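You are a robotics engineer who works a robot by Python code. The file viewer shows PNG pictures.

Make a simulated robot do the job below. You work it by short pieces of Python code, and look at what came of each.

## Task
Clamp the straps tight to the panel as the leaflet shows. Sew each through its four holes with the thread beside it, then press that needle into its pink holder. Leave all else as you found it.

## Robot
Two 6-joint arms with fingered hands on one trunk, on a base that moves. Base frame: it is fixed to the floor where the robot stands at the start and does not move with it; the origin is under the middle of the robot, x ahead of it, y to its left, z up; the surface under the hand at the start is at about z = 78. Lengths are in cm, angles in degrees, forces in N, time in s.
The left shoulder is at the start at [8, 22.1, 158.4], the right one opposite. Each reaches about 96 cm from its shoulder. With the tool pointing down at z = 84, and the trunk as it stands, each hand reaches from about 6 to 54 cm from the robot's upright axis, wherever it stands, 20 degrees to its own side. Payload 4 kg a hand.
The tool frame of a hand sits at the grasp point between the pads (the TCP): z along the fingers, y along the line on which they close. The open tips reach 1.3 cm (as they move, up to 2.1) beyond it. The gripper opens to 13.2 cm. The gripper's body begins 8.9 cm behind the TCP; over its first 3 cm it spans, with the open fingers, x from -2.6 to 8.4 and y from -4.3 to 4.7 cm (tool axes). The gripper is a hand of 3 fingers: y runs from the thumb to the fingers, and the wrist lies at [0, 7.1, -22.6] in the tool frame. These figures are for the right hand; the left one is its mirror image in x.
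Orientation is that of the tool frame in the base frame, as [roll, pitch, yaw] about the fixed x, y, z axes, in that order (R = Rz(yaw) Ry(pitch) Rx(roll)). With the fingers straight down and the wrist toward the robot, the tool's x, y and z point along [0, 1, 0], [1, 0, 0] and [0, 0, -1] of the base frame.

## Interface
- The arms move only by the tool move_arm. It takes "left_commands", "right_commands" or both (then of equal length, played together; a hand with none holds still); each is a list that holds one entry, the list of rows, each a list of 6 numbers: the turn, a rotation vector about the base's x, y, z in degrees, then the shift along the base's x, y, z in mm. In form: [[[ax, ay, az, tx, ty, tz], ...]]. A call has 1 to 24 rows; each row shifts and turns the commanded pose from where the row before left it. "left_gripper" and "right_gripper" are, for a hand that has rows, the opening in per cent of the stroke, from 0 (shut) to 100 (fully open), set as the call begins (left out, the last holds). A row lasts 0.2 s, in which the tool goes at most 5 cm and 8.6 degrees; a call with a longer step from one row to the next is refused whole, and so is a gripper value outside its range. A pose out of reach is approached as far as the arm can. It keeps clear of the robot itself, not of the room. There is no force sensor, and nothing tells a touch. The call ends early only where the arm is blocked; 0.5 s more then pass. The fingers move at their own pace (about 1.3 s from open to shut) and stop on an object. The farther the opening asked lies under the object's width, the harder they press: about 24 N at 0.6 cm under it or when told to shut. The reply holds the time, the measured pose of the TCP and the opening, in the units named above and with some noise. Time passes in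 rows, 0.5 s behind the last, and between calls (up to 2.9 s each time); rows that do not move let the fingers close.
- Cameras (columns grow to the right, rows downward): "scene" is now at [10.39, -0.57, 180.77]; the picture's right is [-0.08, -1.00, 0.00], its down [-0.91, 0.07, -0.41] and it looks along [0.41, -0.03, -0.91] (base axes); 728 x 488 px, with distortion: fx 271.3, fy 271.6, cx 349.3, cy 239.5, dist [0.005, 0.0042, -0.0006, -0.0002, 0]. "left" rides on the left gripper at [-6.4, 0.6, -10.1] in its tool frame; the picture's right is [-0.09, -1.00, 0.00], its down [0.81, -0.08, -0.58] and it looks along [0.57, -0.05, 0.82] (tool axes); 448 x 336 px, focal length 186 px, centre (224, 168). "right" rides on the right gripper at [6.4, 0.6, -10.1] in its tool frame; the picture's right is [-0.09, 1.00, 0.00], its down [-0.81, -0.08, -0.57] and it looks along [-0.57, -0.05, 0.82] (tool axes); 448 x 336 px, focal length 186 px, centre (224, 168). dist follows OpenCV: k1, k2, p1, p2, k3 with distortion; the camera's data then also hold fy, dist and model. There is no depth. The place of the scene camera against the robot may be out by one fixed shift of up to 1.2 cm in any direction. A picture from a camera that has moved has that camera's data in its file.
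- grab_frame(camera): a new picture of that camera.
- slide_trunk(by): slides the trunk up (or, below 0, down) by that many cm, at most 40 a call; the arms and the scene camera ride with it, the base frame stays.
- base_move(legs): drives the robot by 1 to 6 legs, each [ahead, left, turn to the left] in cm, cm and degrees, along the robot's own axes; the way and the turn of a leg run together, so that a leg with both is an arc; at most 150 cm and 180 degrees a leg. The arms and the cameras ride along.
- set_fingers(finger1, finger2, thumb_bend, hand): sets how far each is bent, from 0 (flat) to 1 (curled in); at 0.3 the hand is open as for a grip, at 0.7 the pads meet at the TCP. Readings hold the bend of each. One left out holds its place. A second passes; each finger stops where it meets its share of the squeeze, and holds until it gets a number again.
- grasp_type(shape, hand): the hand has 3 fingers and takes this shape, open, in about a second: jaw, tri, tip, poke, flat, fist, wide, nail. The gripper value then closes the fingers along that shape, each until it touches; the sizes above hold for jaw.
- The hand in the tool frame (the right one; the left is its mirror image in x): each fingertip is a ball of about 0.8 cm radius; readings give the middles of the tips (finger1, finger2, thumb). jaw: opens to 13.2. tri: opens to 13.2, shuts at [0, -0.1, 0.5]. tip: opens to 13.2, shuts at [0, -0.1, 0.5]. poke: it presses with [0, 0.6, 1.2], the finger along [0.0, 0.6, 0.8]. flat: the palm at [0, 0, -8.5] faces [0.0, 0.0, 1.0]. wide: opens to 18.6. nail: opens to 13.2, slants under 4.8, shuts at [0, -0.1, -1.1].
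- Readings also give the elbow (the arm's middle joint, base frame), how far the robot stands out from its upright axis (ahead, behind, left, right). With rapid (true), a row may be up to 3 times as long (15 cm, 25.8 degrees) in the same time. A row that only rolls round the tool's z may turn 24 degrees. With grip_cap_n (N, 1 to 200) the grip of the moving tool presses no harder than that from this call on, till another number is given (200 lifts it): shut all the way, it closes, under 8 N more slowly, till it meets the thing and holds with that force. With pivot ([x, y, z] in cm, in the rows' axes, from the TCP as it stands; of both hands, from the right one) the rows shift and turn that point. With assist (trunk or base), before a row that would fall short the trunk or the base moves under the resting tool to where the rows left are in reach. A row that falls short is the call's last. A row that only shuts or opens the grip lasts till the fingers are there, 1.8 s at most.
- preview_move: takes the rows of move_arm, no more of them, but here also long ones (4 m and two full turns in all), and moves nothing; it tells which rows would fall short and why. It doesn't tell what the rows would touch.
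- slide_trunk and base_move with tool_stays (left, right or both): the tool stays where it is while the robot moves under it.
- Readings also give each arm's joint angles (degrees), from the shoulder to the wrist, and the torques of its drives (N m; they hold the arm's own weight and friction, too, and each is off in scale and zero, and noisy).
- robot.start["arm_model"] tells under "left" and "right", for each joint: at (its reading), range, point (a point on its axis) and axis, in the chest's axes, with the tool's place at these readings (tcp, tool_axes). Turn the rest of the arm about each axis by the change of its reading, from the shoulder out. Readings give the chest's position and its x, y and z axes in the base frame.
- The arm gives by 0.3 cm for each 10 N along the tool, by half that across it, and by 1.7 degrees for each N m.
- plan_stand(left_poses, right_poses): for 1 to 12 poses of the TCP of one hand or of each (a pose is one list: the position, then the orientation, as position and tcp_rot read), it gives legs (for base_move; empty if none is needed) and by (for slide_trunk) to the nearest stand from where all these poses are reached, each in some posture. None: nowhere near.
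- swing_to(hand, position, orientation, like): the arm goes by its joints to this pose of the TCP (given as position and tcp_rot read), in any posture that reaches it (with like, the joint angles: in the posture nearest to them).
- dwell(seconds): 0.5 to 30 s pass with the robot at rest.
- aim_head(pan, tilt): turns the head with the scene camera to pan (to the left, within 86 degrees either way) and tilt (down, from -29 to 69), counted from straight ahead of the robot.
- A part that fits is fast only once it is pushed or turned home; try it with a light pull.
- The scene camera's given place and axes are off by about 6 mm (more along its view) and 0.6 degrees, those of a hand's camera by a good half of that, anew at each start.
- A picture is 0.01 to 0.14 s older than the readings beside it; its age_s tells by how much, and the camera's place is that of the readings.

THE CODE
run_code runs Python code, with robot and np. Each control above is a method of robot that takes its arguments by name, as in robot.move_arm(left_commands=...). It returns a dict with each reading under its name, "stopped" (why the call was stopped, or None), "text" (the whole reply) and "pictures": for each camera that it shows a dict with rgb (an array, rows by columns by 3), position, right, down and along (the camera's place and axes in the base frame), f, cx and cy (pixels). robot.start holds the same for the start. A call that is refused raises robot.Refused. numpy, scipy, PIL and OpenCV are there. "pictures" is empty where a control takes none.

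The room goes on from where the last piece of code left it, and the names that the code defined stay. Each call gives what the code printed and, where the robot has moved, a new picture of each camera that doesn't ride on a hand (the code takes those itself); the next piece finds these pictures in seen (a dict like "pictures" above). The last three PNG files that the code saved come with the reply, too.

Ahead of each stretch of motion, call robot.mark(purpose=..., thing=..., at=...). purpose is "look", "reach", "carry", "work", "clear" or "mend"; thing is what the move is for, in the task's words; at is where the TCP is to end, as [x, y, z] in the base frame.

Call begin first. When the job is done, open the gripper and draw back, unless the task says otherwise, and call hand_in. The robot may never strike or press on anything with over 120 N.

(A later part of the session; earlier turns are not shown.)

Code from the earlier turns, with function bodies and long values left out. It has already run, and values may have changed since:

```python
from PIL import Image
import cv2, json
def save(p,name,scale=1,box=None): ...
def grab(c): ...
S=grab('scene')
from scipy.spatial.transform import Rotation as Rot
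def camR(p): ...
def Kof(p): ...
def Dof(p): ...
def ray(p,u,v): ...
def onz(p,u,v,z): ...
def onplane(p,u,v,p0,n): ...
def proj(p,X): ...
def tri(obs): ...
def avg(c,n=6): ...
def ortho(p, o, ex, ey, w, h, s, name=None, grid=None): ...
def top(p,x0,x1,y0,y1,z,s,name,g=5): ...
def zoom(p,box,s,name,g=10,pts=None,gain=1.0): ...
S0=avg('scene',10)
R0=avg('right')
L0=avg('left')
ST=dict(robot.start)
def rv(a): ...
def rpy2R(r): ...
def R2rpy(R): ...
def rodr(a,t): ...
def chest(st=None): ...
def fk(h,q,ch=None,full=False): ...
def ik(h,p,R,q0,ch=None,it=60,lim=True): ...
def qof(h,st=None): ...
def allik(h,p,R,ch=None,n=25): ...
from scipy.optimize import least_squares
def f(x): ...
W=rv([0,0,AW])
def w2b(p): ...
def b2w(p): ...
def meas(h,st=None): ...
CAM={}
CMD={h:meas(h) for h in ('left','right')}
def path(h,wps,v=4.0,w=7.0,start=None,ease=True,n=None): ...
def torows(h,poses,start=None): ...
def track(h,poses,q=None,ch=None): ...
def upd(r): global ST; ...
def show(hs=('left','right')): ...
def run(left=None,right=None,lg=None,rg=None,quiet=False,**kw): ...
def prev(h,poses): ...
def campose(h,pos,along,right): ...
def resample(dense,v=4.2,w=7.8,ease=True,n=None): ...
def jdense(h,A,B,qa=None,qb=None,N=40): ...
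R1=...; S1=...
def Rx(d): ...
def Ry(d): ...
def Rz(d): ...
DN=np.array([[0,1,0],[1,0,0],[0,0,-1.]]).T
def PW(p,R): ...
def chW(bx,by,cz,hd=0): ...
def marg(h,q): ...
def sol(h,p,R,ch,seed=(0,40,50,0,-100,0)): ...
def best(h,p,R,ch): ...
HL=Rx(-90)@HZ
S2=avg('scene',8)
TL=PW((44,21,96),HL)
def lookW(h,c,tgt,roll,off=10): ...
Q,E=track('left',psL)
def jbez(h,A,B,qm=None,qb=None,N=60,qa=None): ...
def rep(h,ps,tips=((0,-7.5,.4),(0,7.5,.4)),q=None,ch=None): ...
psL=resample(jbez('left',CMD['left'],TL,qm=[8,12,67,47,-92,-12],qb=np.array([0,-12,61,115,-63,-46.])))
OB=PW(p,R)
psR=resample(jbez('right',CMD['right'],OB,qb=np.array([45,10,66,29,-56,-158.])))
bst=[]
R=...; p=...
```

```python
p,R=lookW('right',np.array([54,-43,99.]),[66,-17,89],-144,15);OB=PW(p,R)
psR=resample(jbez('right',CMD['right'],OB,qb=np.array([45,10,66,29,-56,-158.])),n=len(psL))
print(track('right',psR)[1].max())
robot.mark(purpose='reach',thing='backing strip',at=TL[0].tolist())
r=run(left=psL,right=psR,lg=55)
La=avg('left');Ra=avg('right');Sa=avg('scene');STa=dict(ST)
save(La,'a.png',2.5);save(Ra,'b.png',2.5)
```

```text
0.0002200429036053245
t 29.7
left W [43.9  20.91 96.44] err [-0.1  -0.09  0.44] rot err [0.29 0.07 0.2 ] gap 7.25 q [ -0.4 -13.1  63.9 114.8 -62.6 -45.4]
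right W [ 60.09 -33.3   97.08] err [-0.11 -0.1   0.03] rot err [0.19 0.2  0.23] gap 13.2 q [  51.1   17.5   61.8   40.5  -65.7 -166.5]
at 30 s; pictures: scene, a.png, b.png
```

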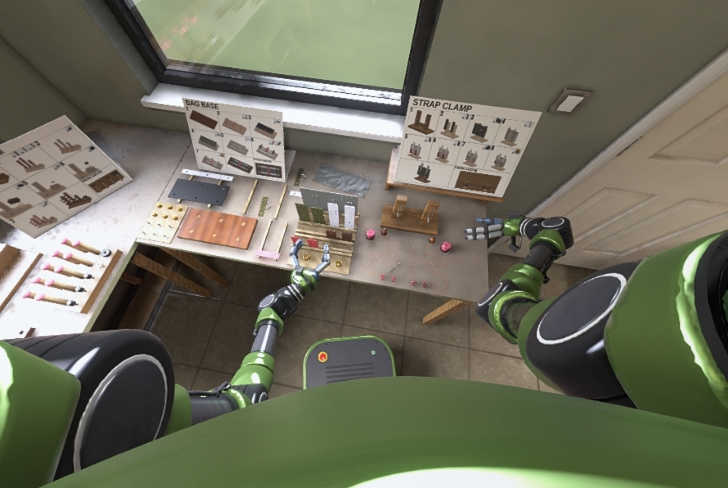

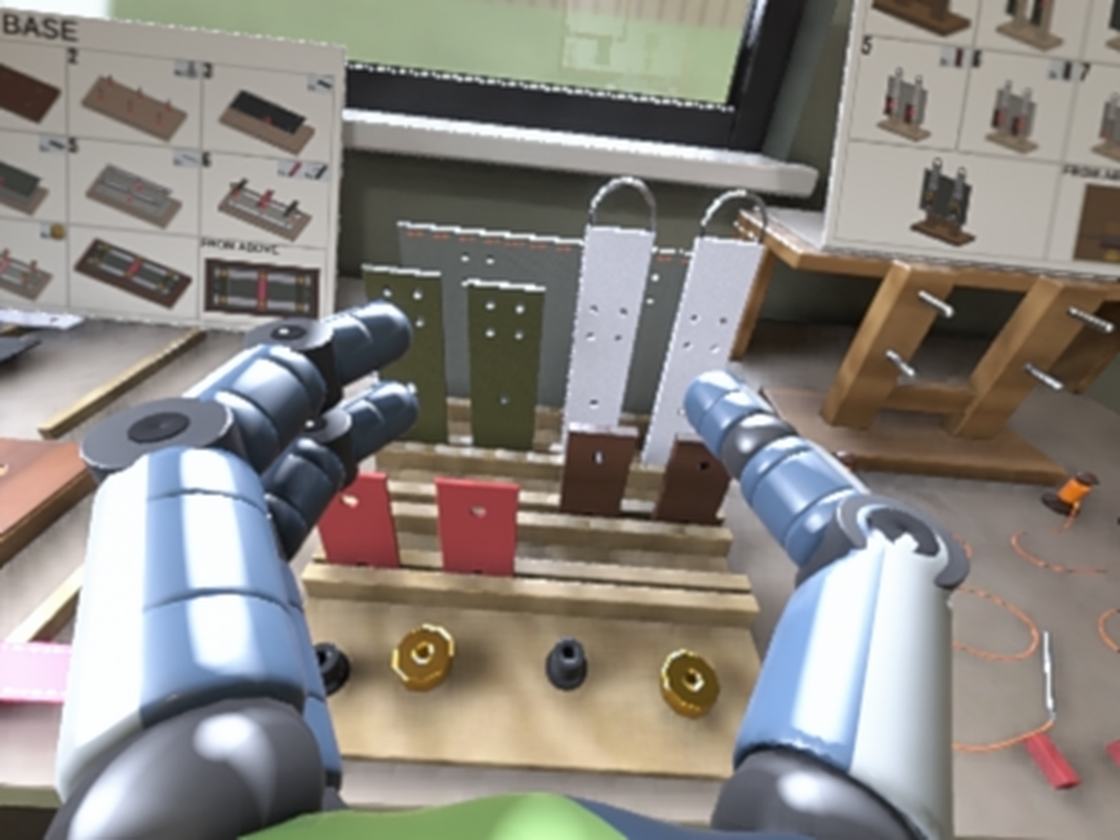

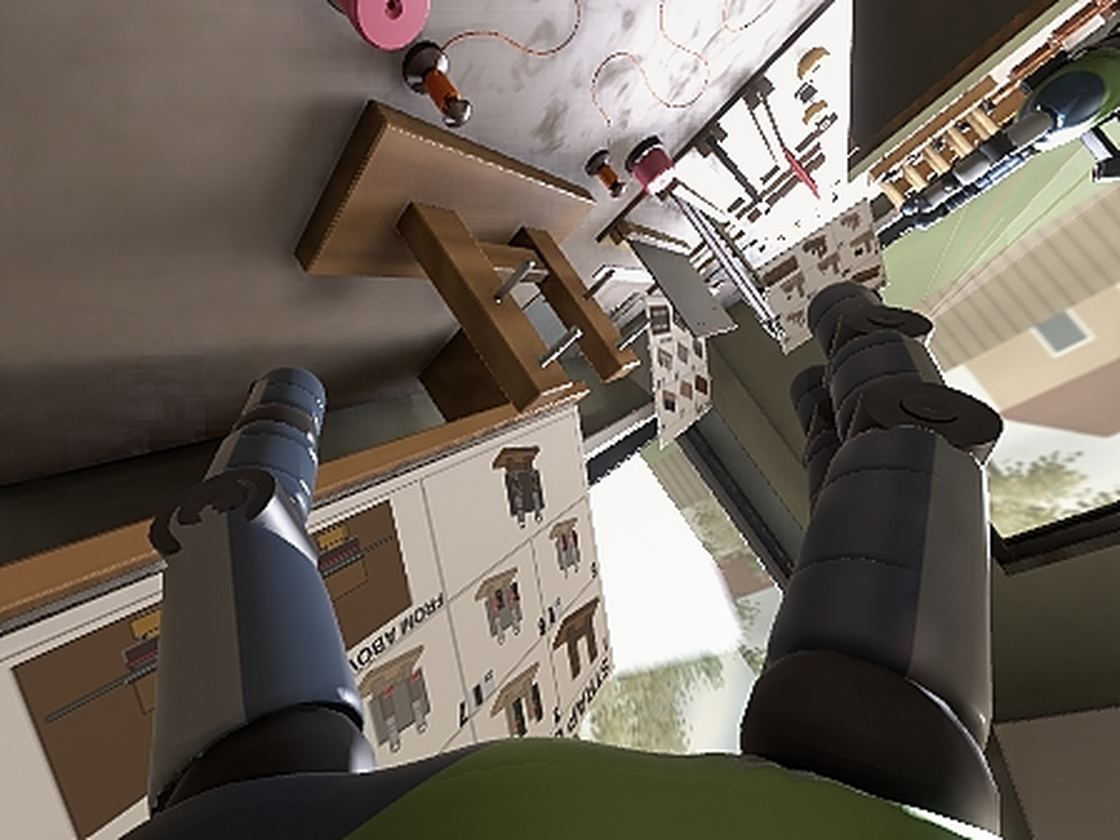

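```python
def toolfromcam(h,p):
    R=Rot.from_matrix(camR(p)).as_matrix()@CAM[h][1].T
    return p['position']-R@CAM[h][0],R
print(b2w(toolfromcam('left',La)[0]),b2w(toolfromcam('right',Ra)[0]))
print(ST['left_fingertips'],ST['chest position'],ST['stands out'])
robot.mark(purpose='reach',thing='backing strip',at=TL[0].tolist())
r=upd(robot.base_move(legs=[[1.65,-10,-14.4]],tool_stays='both'));print(r['text']);show()
```

```text
[43.89 20.97 96.41] [ 59.88 -33.55  96.97]
[[-1.23, 4.43, 0.52], [1.17, 4.38, 0.47], [-0.02, -4.51, 0.37]] [0.35, -0.29, 158.35] [56.0, 29.0, 29.1, 65.0]
t: 32.9
left_position: [47.59, 9.75, 96.31]
left_tcp_rot: [171.7, 89.7, 157.6]
left_finger_gap: 7.25
left_shape: jaw
left_bend: [0.48, 0.48, 0.48]
left_fingertips: [[-1.23, 4.43, 0.52], [1.17, 4.38, 0.47], [-0.02, -4.51, 0.37]]
left_joint angles: [57.2, -13.9, 0.0, 64.7, 85.4, -95.4, -39.4]
left_joint torques: [-1.29, 0.21, -0.91, 6.55, 1.1, -0.51, -0.21]
left_elbow: [9.85, 5.53, 121.27]
right_position: [49.96, -46.91, 97.29]
right_tcp_rot: [139.0, 40.6, -167.8]
right_finger_gap: 13.2
right_shape: jaw
right_bend: [0.3, 0.3, 0.3]
right_fingertips: [[1.17, 7.5, 0.48], [-1.22, 7.36, 0.48], [0.02, -7.56, 0.36]]
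right_joint angles: [21.6, 10.1, 0.0, 72.1, 35.6, -58.6, -150.9]
right_joint torques: [-1.05, 11.89, -0.02, 10.94, 0.06, -0.34, 0.12]
right_elbow: [10.89, -39.56, 122.23]
trunk travel left (down, up): [-83.6, 0.4]
robot x, y, heading: [0.31, -10.11, -14.5]
stands out: [64.2, 29.0, 44.6, 44.5]
chest position: [0.5, -10.14, 158.34]
chest axes: [[0.969, -0.2469, -0.0014], [0.2469, 0.969, -0.0003], [0.0014, -0.0001, 1.0]]
head pan, tilt: [-4.5, 65.5]
left W [43.71 21.2  96.31] err [-0.29  0.2   0.31] rot err [0.04 0.3  0.2 ] gap 7.25 q [ 57.2 -13.9  64.7  85.4 -95.4 -39.4]
right W [ 60.   -33.12  97.29] err [-0.2   0.08  0.24] rot err [-0.08  0.06  0.07] gap 13.2 q [  21.6   10.1   72.1   35.6  -58.6 -150.9]
at 33 s; pictures: scene
```

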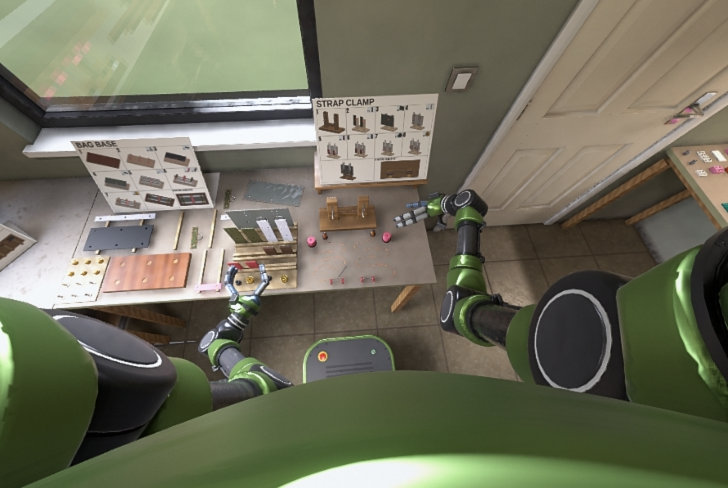

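```python
Sb=avg('scene')
r=upd(robot.slide_trunk(by=-37,tool_stays='both'));print(r['stopped'],r['chest position'],r['left_elbow'],r['right_elbow']);show()
for i in range(3):
    r=robot.grab_frame(camera='right');print([k for k in r]);p=r['pictures']['right'];print(r['text'][:60],p['position'],np.round(p['along']*100,2),p['age_s'])
Sc=avg('scene');Lc=avg('left');Rc=avg('right')
print(Sc['position'],b2w(toolfromcam('left',Lc)[0]),b2w(toolfromcam('right',Rc)[0]))
save(Sc,'a.png',1.8)
```

```text
None [0.65, -10.23, 146.81] [4.47, 0.87, 111.39] [10.39, -38.94, 110.28]
left W [43.79 21.04 96.42] err [-0.21  0.04  0.42] rot err [0.04 0.3  0.2 ] gap 7.25 q [ 57.2 -24.9  95.9  87.5 -96.6 -19. ]
right W [ 60.16 -33.2   97.17] err [-0.03  0.    0.12] rot err [-0.08  0.06  0.07] gap 13.2 q [  21.6    8.8   93.3   30.9  -75.2 -139.2]
['stopped', 'text', 'taken', 'pictures']
taken [ 41.46 -55.18  99.04] [ 73.59  66.6  -12.11] 0.04
['stopped', 'text', 'taken', 'pictures']
taken [ 41.46 -55.18  99.04] [ 73.59  66.61 -12.11] 0.05
['stopped', 'text', 'taken', 'pictures']
taken [ 41.46 -55.18  99.04] [ 73.59  66.61 -12.11] 0.036
[  9.91 -13.19 169.28] [43.73 21.12 96.47] [ 59.99 -33.42  97.05]
at 40 s; pictures: scene, a.png
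```

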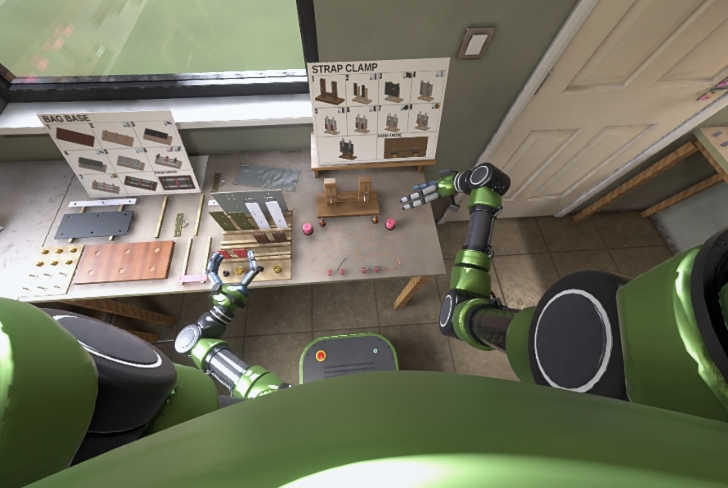

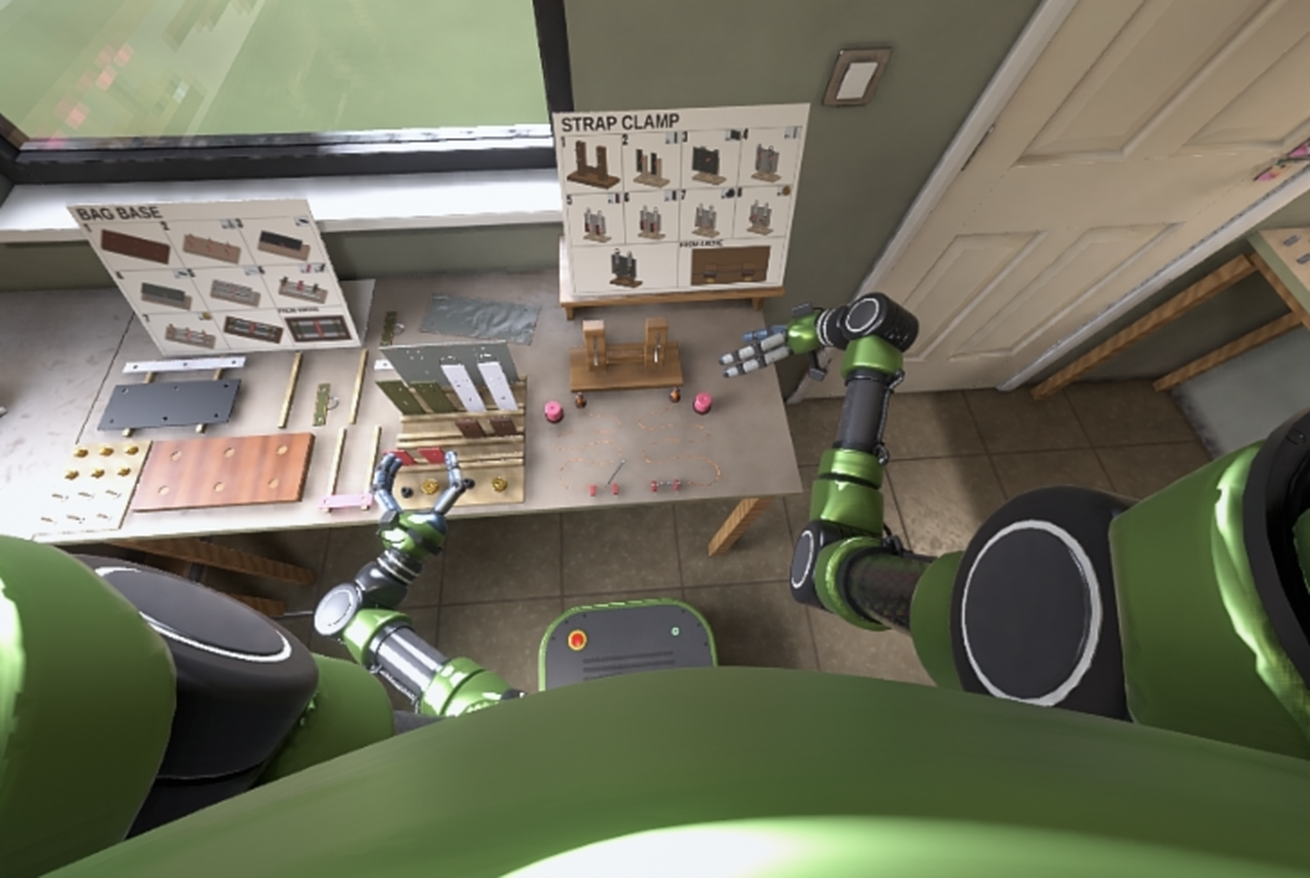

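```python
print(ST['text'])
zoom(Lc,(135,60,315,240),6,'a.png')
zoom(Lc,(320,90,448,200),8,'b.png',gain=1.2)
zoom(Rc,(140,60,300,180),7,'c.png',gain=1.4)
```

```text
t: 38.8
left_position: [47.63, 9.57, 96.42]
left_tcp_rot: [171.7, 89.7, 157.6]
left_finger_gap: 7.25
left_shape: jaw
left_bend: [0.48, 0.48, 0.48]
left_fingertips: [[-1.23, 4.43, 0.52], [1.17, 4.38, 0.47], [-0.02, -4.51, 0.37]]
left_joint angles: [57.2, -24.9, 0.0, 95.9, 87.5, -96.6, -19.0]
left_joint torques: [-1.39, -1.72, -0.69, 7.9, 1.29, -0.2, -0.31]
left_elbow: [4.47, 0.87, 111.39]
left hand out of reach, approached as far as the arm can: row 1
right_position: [50.1, -47.03, 97.17]
right_tcp_rot: [139.0, 40.6, -167.8]
right_finger_gap: 13.2
right_shape: jaw
right_bend: [0.3, 0.3, 0.3]
right_fingertips: [[1.17, 7.5, 0.48], [-1.22, 7.36, 0.48], [0.02, -7.56, 0.36]]
right_joint angles: [21.6, 8.8, 0.0, 93.3, 30.9, -75.2, -139.2]
right_joint torques: [-0.77, 11.43, -0.08, 9.93, 0.29, -0.11, 0.05]
right_elbow: [10.39, -38.94, 110.28]
trunk travel left (down, up): [-72.1, 11.9]
robot x, y, heading: [0.32, -10.1, -14.5]
stands out: [64.2, 29.0, 44.1, 44.4]
chest position: [0.65, -10.23, 146.81]
chest axes: [[0.969, -0.2469, -0.0014], [0.2469, 0.969, 0.0003], [0.0013, -0.0007, 1.0]]
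head pan, tilt: [-4.5, 65.5]
at 40 s; pictures: a.png, b.png, c.png
```

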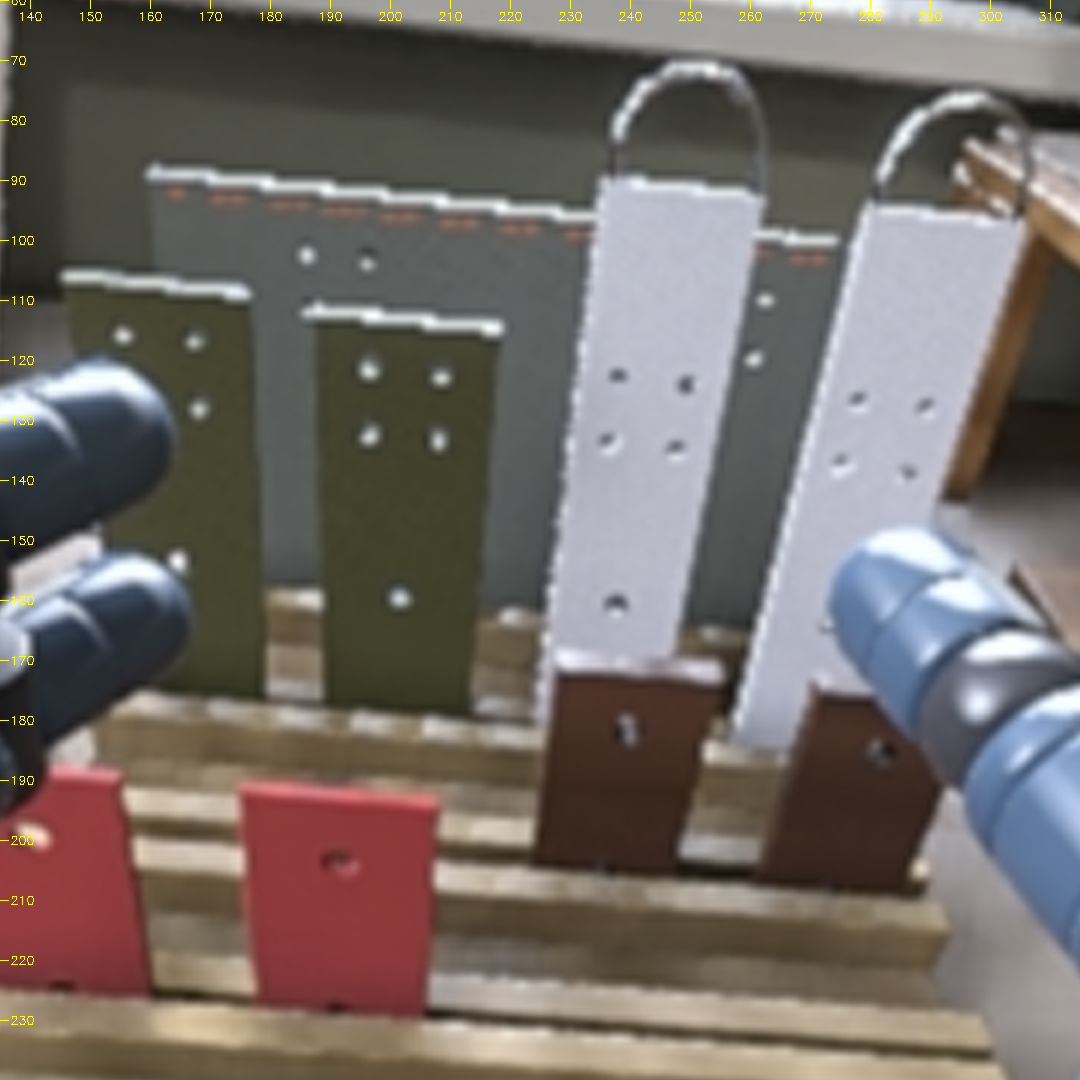

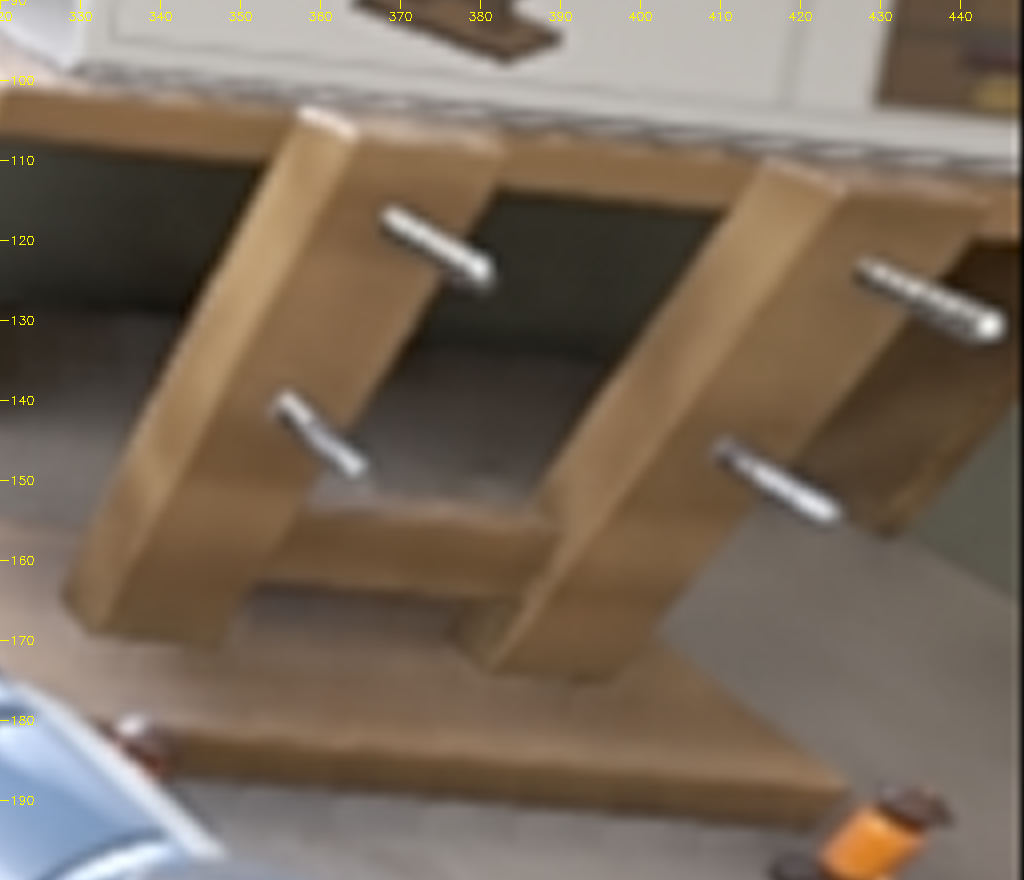

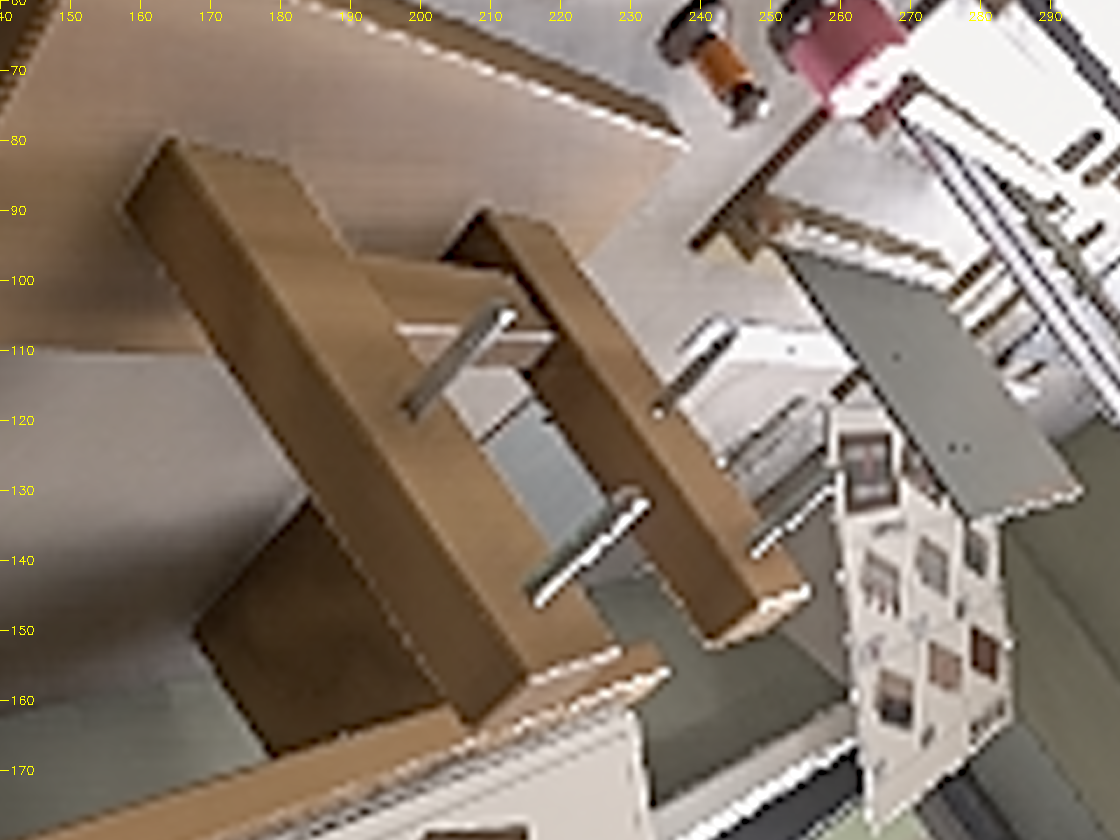

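```python
zoom(Sc,(200,180,305,290),10,'a.png',gain=1.2)
zoom(Sc,(295,165,405,240),10,'b.png',gain=1.2)
zoom(Rc,(255,40,345,150),10,'c.png',gain=1.0)
```

```text
at 40 s; pictures: a.png, b.png, c.png
```

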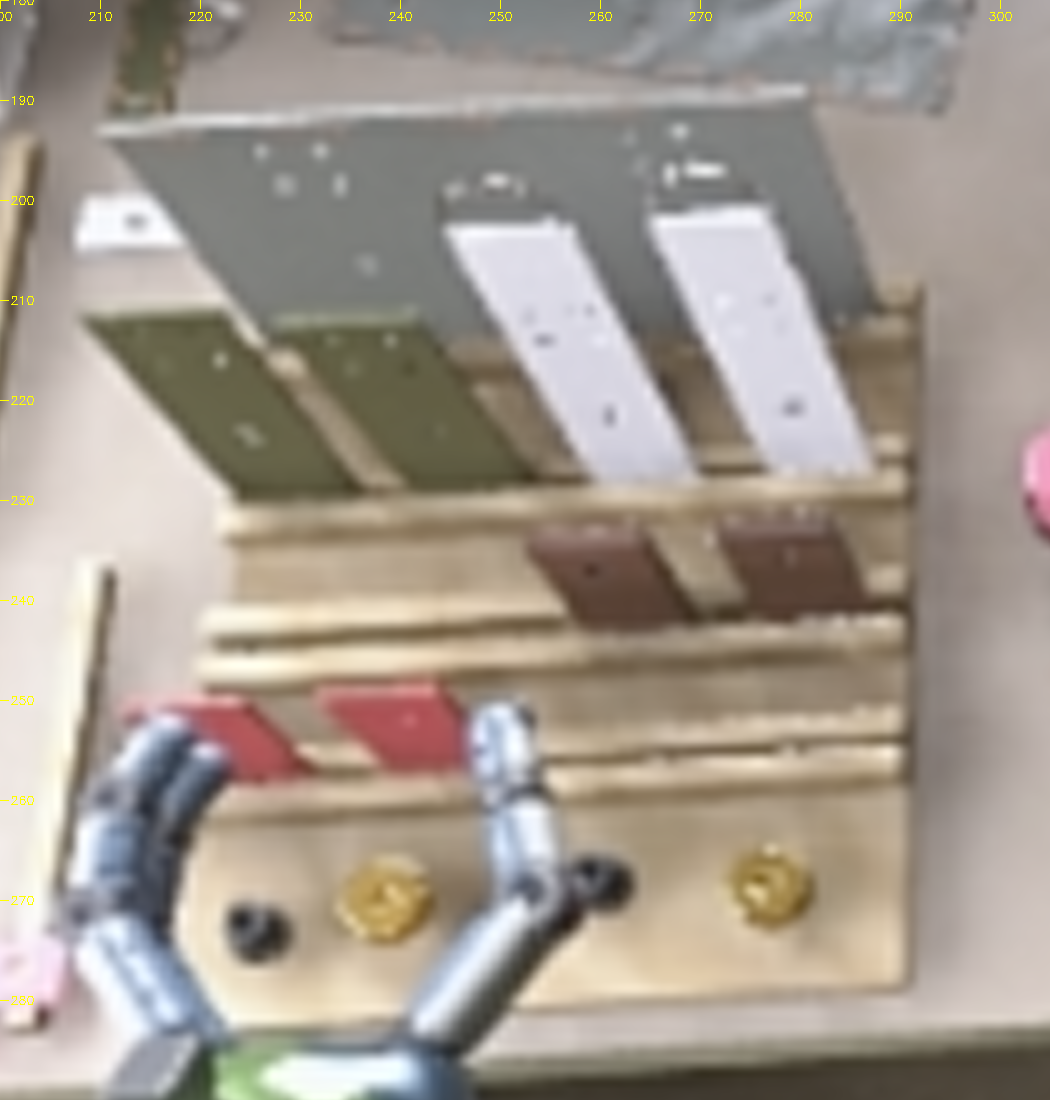

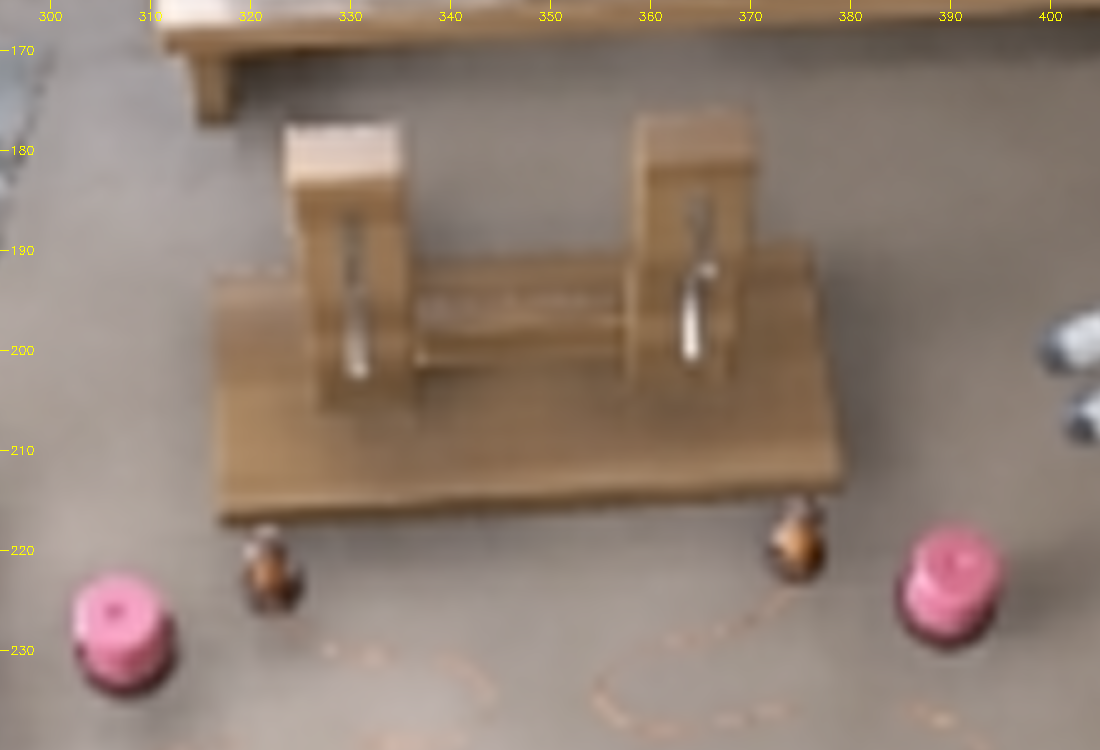

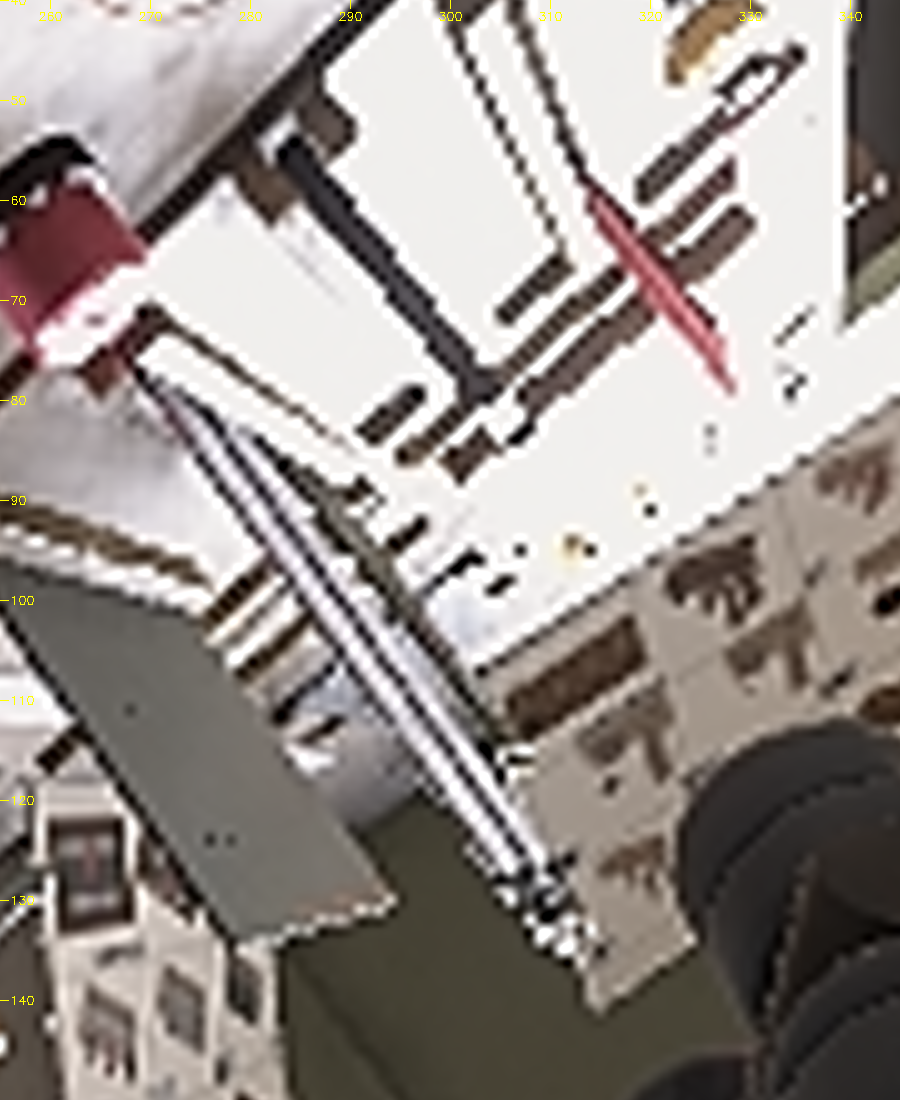

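```python
for p in (S,S0,S1,S2,Sa,Sb,Sc): p['cam']='scene'
for p in (L0,La,Lc): p['cam']='left'
for p in (R0,R1,Ra,Rc): p['cam']='right'
def avg(c,n=6):
    ps=[grab(c) for i in range(n)]
    p=dict(ps[-1]); p['rgb']=np.mean([q['rgb'].astype(np.float32) for q in ps],0);p['cam']=c
    for k in ['position','right','down','along']: p[k]=np.mean([q[k] for q in ps],0)
    return p
al=np.array([-6.4,-.6,9.2]);al/=np.linalg.norm(al);rt=np.array([-.6,6.4,0]);rt/=np.linalg.norm(rt)
CAM['right']=(np.array([6.4,.6,-10.1]),np.array([rt,np.cross(al,rt),al]).T)
al2=al*[-1,1,1];rt2=rt*[1,-1,1];CAM['left']=(np.array([-6.4,.6,-10.1]),np.array([rt2,np.cross(al2,rt2),al2]).T)
COR={c:np.zeros(6) for c in ('scene','left','right')}
def cor(p,C=None):
    """camera with mount correction, in the bench frame W"""
    x=(C or COR)[p['cam']];R=camR(p);U,_,Vt=np.linalg.svd(R);R=U@Vt
    q=dict(p);q['position']=b2w(p['position']+R@x[:3]);R=W.T@R@rv(np.radians(x[3:]))
    q['right'],q['down'],q['along']=R.T
    return q
def toolW(p):
    t,R=toolfromcam(p['cam'],p);return b2w(t),W.T@R
OB_=[]
def add(p,**kw):
    for k,v in kw.items(): OB_.append((p,k,v[0],v[1],v[2] if len(v)>2 else 0.5))
add(Lc,g1TL=(145.2,106),g1TR=(176.7,108.6),g2TL=(186.5,111.8),g2TR=(218.8,114.5),w1TL=(235.2,89.5),w1TR=(262,92),w2TL=(279,94),w2TR=(306,96),pTL=(159.5,88.3),pTR=(274.7,100),
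 b1TL=(227.5,171),b1TR=(255.7,173),b2TL=(270.3,175),r2TL=(175,191.5),r2TR=(208.3,193.5),r1TR=(155.5,189),
 LuT=(380.2,123.8),LuB=(368.3,116.6),LlT=(365,149),LlB=(355.3,140),RuT=(443.7,131),RuB=(427.7,123.2),RlT=(424,154.5),RlB=(410,146.3),
 LpFL=(364.5,107),LpFR=(383.5,108.7),RpFL=(425.5,113.6),RpFR=(444,115.5),JFR=(426.5,189))
add(Sc,g1TL=(208.3,211.8),g1TR=(222.2,211.2),g2TL=(227,212),g2TR=(241.5,211.4),w1TL=(244.3,202.7),w1TR=(256.8,202),w2TL=(264.5,201.3),w2TR=(276.6,200.6),pTL=(209.8,193),pTR=(281,189),
 b1TL=(252.7,234.3),b1TR=(264.7,234),b2TL=(272,233.3),r2TL=(231.5,249.3),r2TR=(243.8,248.7),r1TR=(224.5,250.2),
 LuT=(330.3,194,1),LuB=(330.2,186.3,1),LlT=(330.8,202.6),RuT=(365.5,192),RuB=(364.7,184,1),RlT=(364,200.8),
 LpFL=(323.7,183.2),LpFR=(335.3,182.3),RpFL=(359.3,181.5),RpFR=(371,181),JFR=(379.3,213.3),JFL=(316.8,216.3),hR=(389.8,221.3),hL=(306.3,226.2),LpBR=(335.2,177),RpBR=(370.3,176))
add(Rc,LuT=(258.5,127,1),LuB=(247.5,137.5,1),LlT=(243.5,107,1),LlB=(234.2,118.3),RuT=(231,131.3),RuB=(216,144.5),RlT=(212.3,104.3),RlB=(198.3,118.8),
 LpFL=(255.8,144),LpFR=(248.3,146.3),LpBR=(241.5,152.7),RpFL=(229.3,152.5),RpFR=(215.7,157.3),RpBR=(207.8,164),JFL=(238,79.5),pTL=(294.5,130),pTR=(279,135),hL=(264.5,72))
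add(R0,LlT=(227.5,5.5),LlB=(265,14.5),RlT=(210,133.5),RlB=(237,137),RuT=(205.5,154.5),RuB=(238,158.5),RpFL=(245.3,153.7),RpFR=(236,186),RpBR=(255.7,187.7),LpBR=(306.5,50.5),JFR=(205.5,143),hR=(173.2,162))
add(S0,g1TL=(294.8,203),g1TR=(306.3,204),g2TL=(310.3,206.7),g2TR=(322,208),pTL=(299,187),pTR=(358,196.3),w2TR=(354.7,206.5),b1TL=(325.5,229.5),b1TR=(335.3,231),r2TL=(306.5,238.7),r2TR=(317,240),hR=(446.5,245),hL=(370.4,232),JFR=(437.5,233.5),JFL=(380.2,225.3))
def BA(extra=None,verbose=True,OBL=None):
    global COR,PT
    OBL=OBL or OB_
    names=sorted({o[1] for o in OBL if sum(q[1]==o[1] for q in OBL)>1})
    obs=[o for o in OBL if o[1] in names];pics=list({id(o[0]):o[0] for o in obs}.values())
    X0=np.array([tri([(cor(o[0]),o[2],o[3]) for o in obs if o[1]==n])[0] for n in names])
    G=[([names.index(o[1]) for o in obs if o[0] is p],np.array([o[2:5] for o in obs if o[0] is p])) for p in pics]
    cs=['scene','left','right'];sig=np.array([[.8,.8,1,.5,.5,.5],[.2,.2,.3,.3,.3,.3],[.2,.2,.3,.3,.3,.3]])
    def f(x):
        C={c:x[6*i:6*i+6] for i,c in enumerate(cs)};X=x[18:].reshape(-1,3)
        r=[((proj(cor(p,C),X[ix])-d[:,:2])/d[:,2:3]).ravel() for p,(ix,d) in zip(pics,G)]
        r.append(x[:18]/sig.ravel())
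        if extra: r.append(extra(C,dict(zip(names,X))))
        return np.concatenate(r)
    s=least_squares(f,np.r_[np.concatenate([COR[c] for c in cs]),X0.ravel()],loss='soft_l1',f_scale=1.5)
    COR={c:s.x[6*i:6*i+6] for i,c in enumerate(cs)};PT=dict(zip(names,s.x[18:].reshape(-1,3)))
    cov=np.linalg.inv(s.jac.T@s.jac);sd=np.sqrt(np.diag(cov))
    for i,c in enumerate(cs): print(c,COR[c],'+-',sd[6*i:6*i+6])
    print('rms',np.sqrt(np.mean(s.fun**2)))
    if verbose:
        for i,n in enumerate(names): print(n,PT[n],'+-',sd[18+3*i:21+3*i],[(o[0]['cam'][0],(proj(cor(o[0]),PT[n])-o[2:4]).round(1).tolist()) for o in obs if o[1]==n and np.abs(proj(cor(o[0]),PT[n])-o[2:4]).max()>.8])
BA()
```

```text
scene [-0.36  0.23  0.03  0.28 -0.   -0.02] +- [0.44 0.49 0.28 0.28 0.25 0.17]
left [ 0.22  0.36  0.06 -0.18  0.11 -0.04] +- [0.16 0.23 0.16 0.26 0.18 0.16]
right [ 0.08  0.07 -0.36 -0.34 -0.11  0.05] +- [0.1  0.18 0.16 0.18 0.21 0.2 ]
rms 1.3125189937490533
JFL [64.61 -1.55 79.13] +- [0.14 0.19 0.24] []
JFR [ 64.3  -25.39  79.21] +- [0.11 0.16 0.23] []
LlB [68.54 -7.61 87.23] +- [0.08 0.12 0.2 ] []
LlT [65.22 -7.53 87.09] +- [0.08 0.12 0.19] [('r', [1.4, 0.4])]
LpBR [70.61 -9.6  94.15] +- [0.08 0.12 0.2 ] []
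LpFL [68.58 -5.75 94.07] +- [0.11 0.14 0.19] []
LpFR [68.65 -9.57 94.04] +- [0.1  0.13 0.19] []
LuB [68.61 -7.54 92.31] +- [0.17 0.17 0.2 ] [('r', [0.2, 0.9])]
LuT [65.36 -7.69 92.2 ] +- [0.16 0.17 0.2 ] [('r', [0.3, 1.0])]
RlB [ 68.41 -19.58  87.1 ] +- [0.07 0.11 0.18] []
RlT [ 65.02 -19.53  87.23] +- [0.06 0.11 0.18] []
RpBR [ 70.36 -21.54  94.03] +- [0.07 0.12 0.18] []
RpFL [ 68.41 -17.75  94.06] +- [0.07 0.11 0.18] []
RpFR [ 68.38 -21.61  94.03] +- [0.06 0.12 0.18] []
RuB [ 68.29 -19.57  92.16] +- [0.07 0.12 0.18] []
RuT [ 64.98 -19.55  92.2 ] +- [0.06 0.11 0.18] []
b1TL [54.98 19.43 86.78] +- [0.25 0.14 0.29] []
b1TR [54.77 15.41 86.96] +- [0.23 0.14 0.27] []
b2TL [55.09 13.1  86.55] +- [0.26 0.15 0.28] []
g1TL [60.98 32.12 93.02] +- [0.26 0.19 0.26] []
g1TR [61.04 27.59 93.04] +- [0.28 0.17 0.26] []
g2TL [60.51 26.04 92.89] +- [0.25 0.16 0.25] []
g2TR [60.44 21.33 92.97] +- [0.24 0.14 0.24] []
hL [59.73  2.16 81.07] +- [0.14 0.18 0.24] []
hR [ 59.23 -28.65  81.3 ] +- [0.1  0.19 0.31] []
pTL [67.68 31.88 94.02] +- [0.22 0.19 0.25] []
pTR [67.76 10.31 93.95] +- [0.29 1.06 0.27] [('l', [6.6, 0.6]), ('s', [-5.1, -0.4]), ('s', [-3.5, -1.4])]
r1TR [49.61 27.95 87.35] +- [0.37 0.22 0.44] []
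r2TL [49.85 25.79 86.95] +- [0.3  0.17 0.39] []
r2TR [49.87 21.83 86.97] +- [0.26 0.14 0.34] []
w1TL [61.31 19.29 96.46] +- [0.26 0.14 0.23] []
w1TR [61.28 15.45 96.48] +- [0.24 0.14 0.22] []
w2TL [61.32 12.98 96.44] +- [0.24 0.14 0.21] []
w2TR [61.13  9.15 96.58] +- [0.18 0.14 0.21] []
at 40 s; pictures: none, as the robot has not moved
```

```python
OB_[:]=[o for o in OB_ if not(o[1]=='pTR' and o[0] is Lc)]
BA(verbose=False);print(PT['pTR'],PT['pTL'])
print(b2w(ST['left_elbow']),b2w(ST['chest position']))
for bx,by,cz in ((2.8,-9.7,147),(2.8,-9.7,122),(2.8,-9.7,116),(0,-6,120)):
    ch=chW(bx,by,cz);print(bx,by,cz)
    for nm,p in [('now',(44,21,96)),('g1pre',(55,30,91)),('g1up',(55,28,96)),('red1',(49.7,30,85)),('red1pre',(46,30,86)),('red2pre',(46,24,86)),('red2up',(49,24,89)),('brown',(51,11,85)),('mid',(56,5,100)),('jigL',(62,-7.6,96)),('jigR',(62,-19.6,96)),('jigR',(68,-19.6,96)),('jigRlow',(63,-19.6,90))]:
        q,e=sol('left',p,HL,ch,(-10,0,70,40,-40,40));P=fk('left',q,ch,True)[2]
        print('  ',nm,q.round(0),'elbow rel',(b2w(P[2])-[bx,by,0]).round(1))
```

```text
scene [-0.38  0.26 -0.06  0.28  0.01  0.  ] +- [0.44 0.49 0.28 0.28 0.25 0.17]
left [ 0.17  0.37  0.05 -0.16  0.13 -0.05] +- [0.15 0.23 0.16 0.26 0.18 0.16]
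right [ 0.07  0.08 -0.39 -0.34 -0.08  0.06] +- [0.1  0.18 0.17 0.18 0.21 0.2 ]
rms 0.5120336437801699
[67.31  8.69 94.16] [67.67 31.91 94.03]
[  4.12   1.95 111.39] [  3.16  -9.75 146.81]
2.8 -9.7 147
   now [ 56. -24.  94.  88. -95. -20.] elbow rel [  1.3  12.3 111.3]
   g1pre [ 49.   0.  64.  91. -89. -26.] elbow rel [ 10.5  25.  109.5]
   g1up [ 46.  -6.  80.  91. -86. -16.] elbow rel [  7.7  21.8 109.3]
   red1 [ 56.   3.  47.  86. -95. -40.] elbow rel [ 11.1  26.8 109.8]
   red1pre [  63.   -2.   56.   82. -100.  -37.] elbow rel [  9.1  24.3 109.4]
   red2pre [ 56. -10.  63.  86. -95. -37.] elbow rel [  6.5  19.9 109.4]
   red2up [ 50. -11.  71.  90. -90. -30.] elbow rel [  5.9  19.6 109.5]
   brown [ 18. -14.  64. 112. -66. -44.] elbow rel [  2.8  20.5 109.7]
   mid [ -1. -21.  99. 104. -41. -18.] elbow rel [ -2.1  22.3 110.7]
   jigL [-24.  -6.  80. 135. -23. -47.] elbow rel [  7.7  22.2 109.3]
   jigR [-41.   4.  68.   3.  17.  87.] elbow rel [ 12.9  17.8 109.9]
   jigR [-36.  13.  58. 168. -20. -78.] elbow rel [ 17.6  15.2 111.2]
   jigRlow [-40.  12.  46. 180. -32. -90.] elbow rel [ 16.9  14.6 111.2]
2.8 -9.7 122
   now [ 56. -28. 139.  92. -95.  21.] elbow rel [-0.1 10.3 87.2]
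   g1pre [ 49.  -7. 115.  90. -89.  18.] elbow rel [ 7.4 21.4 84.3]
   g1up [ 46.  -7. 123.  88. -87.  26.] elbow rel [ 7.3 21.4 84.3]
   red1 [ 56. -13. 110.  91. -96.   7.] elbow rel [ 5.3 18.1 84.6]
   red1pre [  63.  -16.  114.   92. -103.    8.] elbow rel [ 4.9 16.2 84.9]
   red2pre [ 56. -24. 120.  91. -96.   6.] elbow rel [ 1.3 12.3 86.2]
   red2up [ 50. -21. 123.  90. -90.  12.] elbow rel [ 1.6 14.5 85.6]
   brown [ 18. -30. 122.  89. -58.   2.] elbow rel [-7.  17.3 87.8]
   mid [ -1. -19. 140.  57. -49.  44.] elbow rel [-0.5 22.2 85.3]
   jigL [-24.  -7. 123.  33. -30.  61.] elbow rel [ 7.1 22.5 84.3]
   jigR [-41.   3. 113.  -2. -25.  92.] elbow rel [12.1 18.5 84.7]
   jigR [-36.   9. 104.  10. -24.  80.] elbow rel [16.  16.3 85.6]
   jigRlow [-40.   1. 104.  -0. -15.  90.] elbow rel [11.6 19.  84.6]
2.8 -9.7 116
   now [ 56. -24. 147.  93. -95.  34.] elbow rel [ 1.4 12.5 80.2]
   g1pre [ 49.  -5. 122.  89. -89.  28.] elbow rel [ 8.5 22.7 78.3]
   g1up [ 46.  -3. 130.  88. -87.  37.] elbow rel [ 9.2 23.4 78.4]
   red1 [ 56. -12. 119.  92. -96.  17.] elbow rel [ 5.6 18.6 78.6]
   red1pre [  63.  -15.  123.   94. -102.   19.] elbow rel [ 5.3 16.8 78.8]
   red2pre [ 56. -23. 130.  92. -96.  16.] elbow rel [ 1.6 12.7 80.1]
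   red2up [ 50. -19. 132.  90. -90.  23.] elbow rel [ 2.4 15.5 79.3]
   brown [ 18. -30. 132.  83. -59.  14.] elbow rel [-7.  17.3 81.8]
   mid [ -1. -12. 147.  49. -57.  58.] elbow rel [ 3.7 22.2 78.6]
   jigL [-24.  -3. 130.  25. -40.  70.] elbow rel [ 9.7 21.3 78.4]
   jigR [-41.   6. 119.  -2. -36.  91.] elbow rel [14.  16.9 79.2]
   jigR [-36.  13. 111.   8. -34.  84.] elbow rel [17.8 15.1 80.3]
   jigRlow [-40.   4. 112.  -0. -25.  90.] elbow rel [12.7 18.1 78.8]
0 -6 120
   now [ 42. -29. 143.  87. -82.  25.] elbow rel [-3.  12.3 85.3]
   g1pre [ 41.  -7. 118.  87. -81.  21.] elbow rel [ 7.1 21.4 82.3]
   g1up [ 38.  -7. 126.  84. -79.  30.] elbow rel [ 7.5 21.7 82.3]
   red1 [ 48. -15. 115.  90. -88.  10.] elbow rel [ 4.  17.7 82.8]
   red1pre [ 54. -18. 119.  91. -94.  11.] elbow rel [ 3.1 15.5 83.2]
   red2pre [ 44. -26. 124.  89. -84.   9.] elbow rel [-1.3 13.2 84.6]
   red2up [ 39. -22. 127.  87. -79.  15.] elbow rel [ 0.  15.7 83.7]
   brown [  5. -27. 124.  84. -46.   9.] elbow rel [-5.8 20.8 85. ]
   mid [ -9. -12. 139.  45. -47.  56.] elbow rel [ 4.2 22.7 82.5]
   jigL [-28.   0. 119.  24. -32.  70.] elbow rel [11.4 20.3 82.5]
   jigR [-42.  10. 107.  -5. -27.  94.] elbow rel [15.6 15.1 83.8]
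   jigR [-37.  17.  98.   6. -25.  84.] elbow rel [19.5 13.3 85.2]
   jigRlow [-41.   9.  98.  -5. -17.  94.] elbow rel [15.1 15.8 83.5]
at 40 s; pictures: none, as the robot has not moved
```

```python
AW=np.radians(-15.15);W=rv([0,0,AW])
BA(verbose=False)
for k in ['LuT','LuB','LlT','LlB','RuT','RuB','RlT','RlB','g1TL','g1TR','g2TL','g2TR','w1TL','w1TR','w2TL','w2TR','pTL','pTR']: print(k,PT[k])
c=cor(Lc)
for nm,X,uvs in [('g2',60.0,[(196.5,121.6),(208.5,122.8),(196.6,132.6),(208,133.2),(201.7,159.7),(188.8,178),(213.7,179)]),('g1',60.5,[(155.5,115.8),(167.4,116.9),(168,128),(164.6,153.5)]),('w1',60.9,[(238,122.6),(249.3,124),(236.2,133.6),(247.6,134.6),(237.6,160.7)])]:
    print(nm,[onplane(c,u,v,[X,0,0],[1,0,0]).round(2).tolist() for u,v in uvs])
def ballsil(c,X,r,n=60):
    o=np.array(c['position']);d=X-o;D=np.linalg.norm(d);d/=D;a=np.cross(d,[.3,.2,1]);a/=np.linalg.norm(a);b=np.cross(d,a)
    rr=r*np.sqrt(1-r*r/D/D);cc=X-d*r*r/D;t=np.linspace(0,2*np.pi,n,endpoint=False)
    return cc+rr*(np.cos(t)[:,None]*a+np.sin(t)[:,None]*b)
def zoom2(p,box,s,name,pts=None,dots=None,g=10,gain=1.0):
    im=zoom(p,box,s,None,g,gain=gain);c=cor(p)
    if pts is not None:
        for q in proj(c,np.array(pts,float).reshape(-1,3)): cv2.drawMarker(im,(int(round((q[0]-box[0])*s)),int(round((q[1]-box[1])*s))),(0,255,0),cv2.MARKER_CROSS,9,1)
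    if dots is not None:
        for q in proj(c,np.array(dots,float).reshape(-1,3)): cv2.circle(im,(int(round((q[0]-box[0])*s)),int(round((q[1]-box[1])*s))),1,(255,0,0),-1)
    if name: Image.fromarray(im).save(name)
    return im
t,R=toolW(Lc);tips=[[-1.2,4.42,.5],[1.2,4.42,.5],[0,-4.5,.4]]
zoom2(Lc,(120,105,320,195),7,'a.png',dots=np.vstack([ballsil(cor(Lc),t+R@np.array(x),.8) for x in tips]))
t,R=toolW(Rc);tips=[[1.2,7.4,.5],[-1.2,7.4,.5],[0,-7.5,.4]]
d=np.vstack([ballsil(cor(Rc),t+R@np.array(x),.8) for x in tips])
Image.fromarray(np.hstack([zoom2(Rc,(80,110,160,190),8,None,dots=d,gain=1.5),zoom2(Rc,(295,100,375,180),8,None,dots=d,gain=1.5)])).save('b.png')
```

```text
scene [-0.38  0.26 -0.06  0.28  0.01  0.  ] +- [0.44 0.49 0.28 0.28 0.25 0.17]
left [ 0.17  0.37  0.05 -0.16  0.13 -0.05] +- [0.15 0.23 0.16 0.26 0.18 0.16]
right [ 0.07  0.08 -0.39 -0.34 -0.08  0.06] +- [0.1  0.18 0.17 0.18 0.21 0.2 ]
rms 0.5120336571939879
LuT [65.47 -6.7  92.21]
LuB [68.71 -6.51 92.32]
LlT [65.32 -6.55 87.1 ]
LlB [68.65 -6.58 87.23]
RuT [ 65.26 -18.59  92.2 ]
RuB [ 68.58 -18.56  92.17]
RlT [ 65.31 -18.56  87.23]
RlB [ 68.69 -18.56  87.1 ]
g1TL [60.49 33.05 93.02]
g1TR [60.62 28.52 93.05]
g2TL [60.11 26.97 92.89]
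g2TR [60.12 22.26 92.97]
w1TL [61.02 20.23 96.46]
w1TR [61.04 16.39 96.48]
w2TL [61.12 13.92 96.44]
w2TR [60.99 10.07 96.58]
pTL [67.19 32.91 94.03]
pTR [67.18  9.69 94.16]
g2 [[60.0, 25.49, 91.58], [60.0, 23.68, 91.57], [60.0, 25.46, 89.78], [60.0, 23.68, 89.86], [60.0, 24.55, 84.81], [60.0, 26.82, 80.53], [60.0, 22.23, 80.79]]
g1 [[60.5, 31.75, 91.67], [60.5, 29.97, 91.68], [60.5, 30.02, 89.87], [60.5, 30.98, 85.09]]
w1 [[60.9, 19.17, 91.7], [60.9, 17.39, 91.65], [60.9, 19.21, 89.83], [60.9, 17.35, 89.84], [60.9, 18.27, 84.67]]
at 40 s; pictures: a.png, b.png
```

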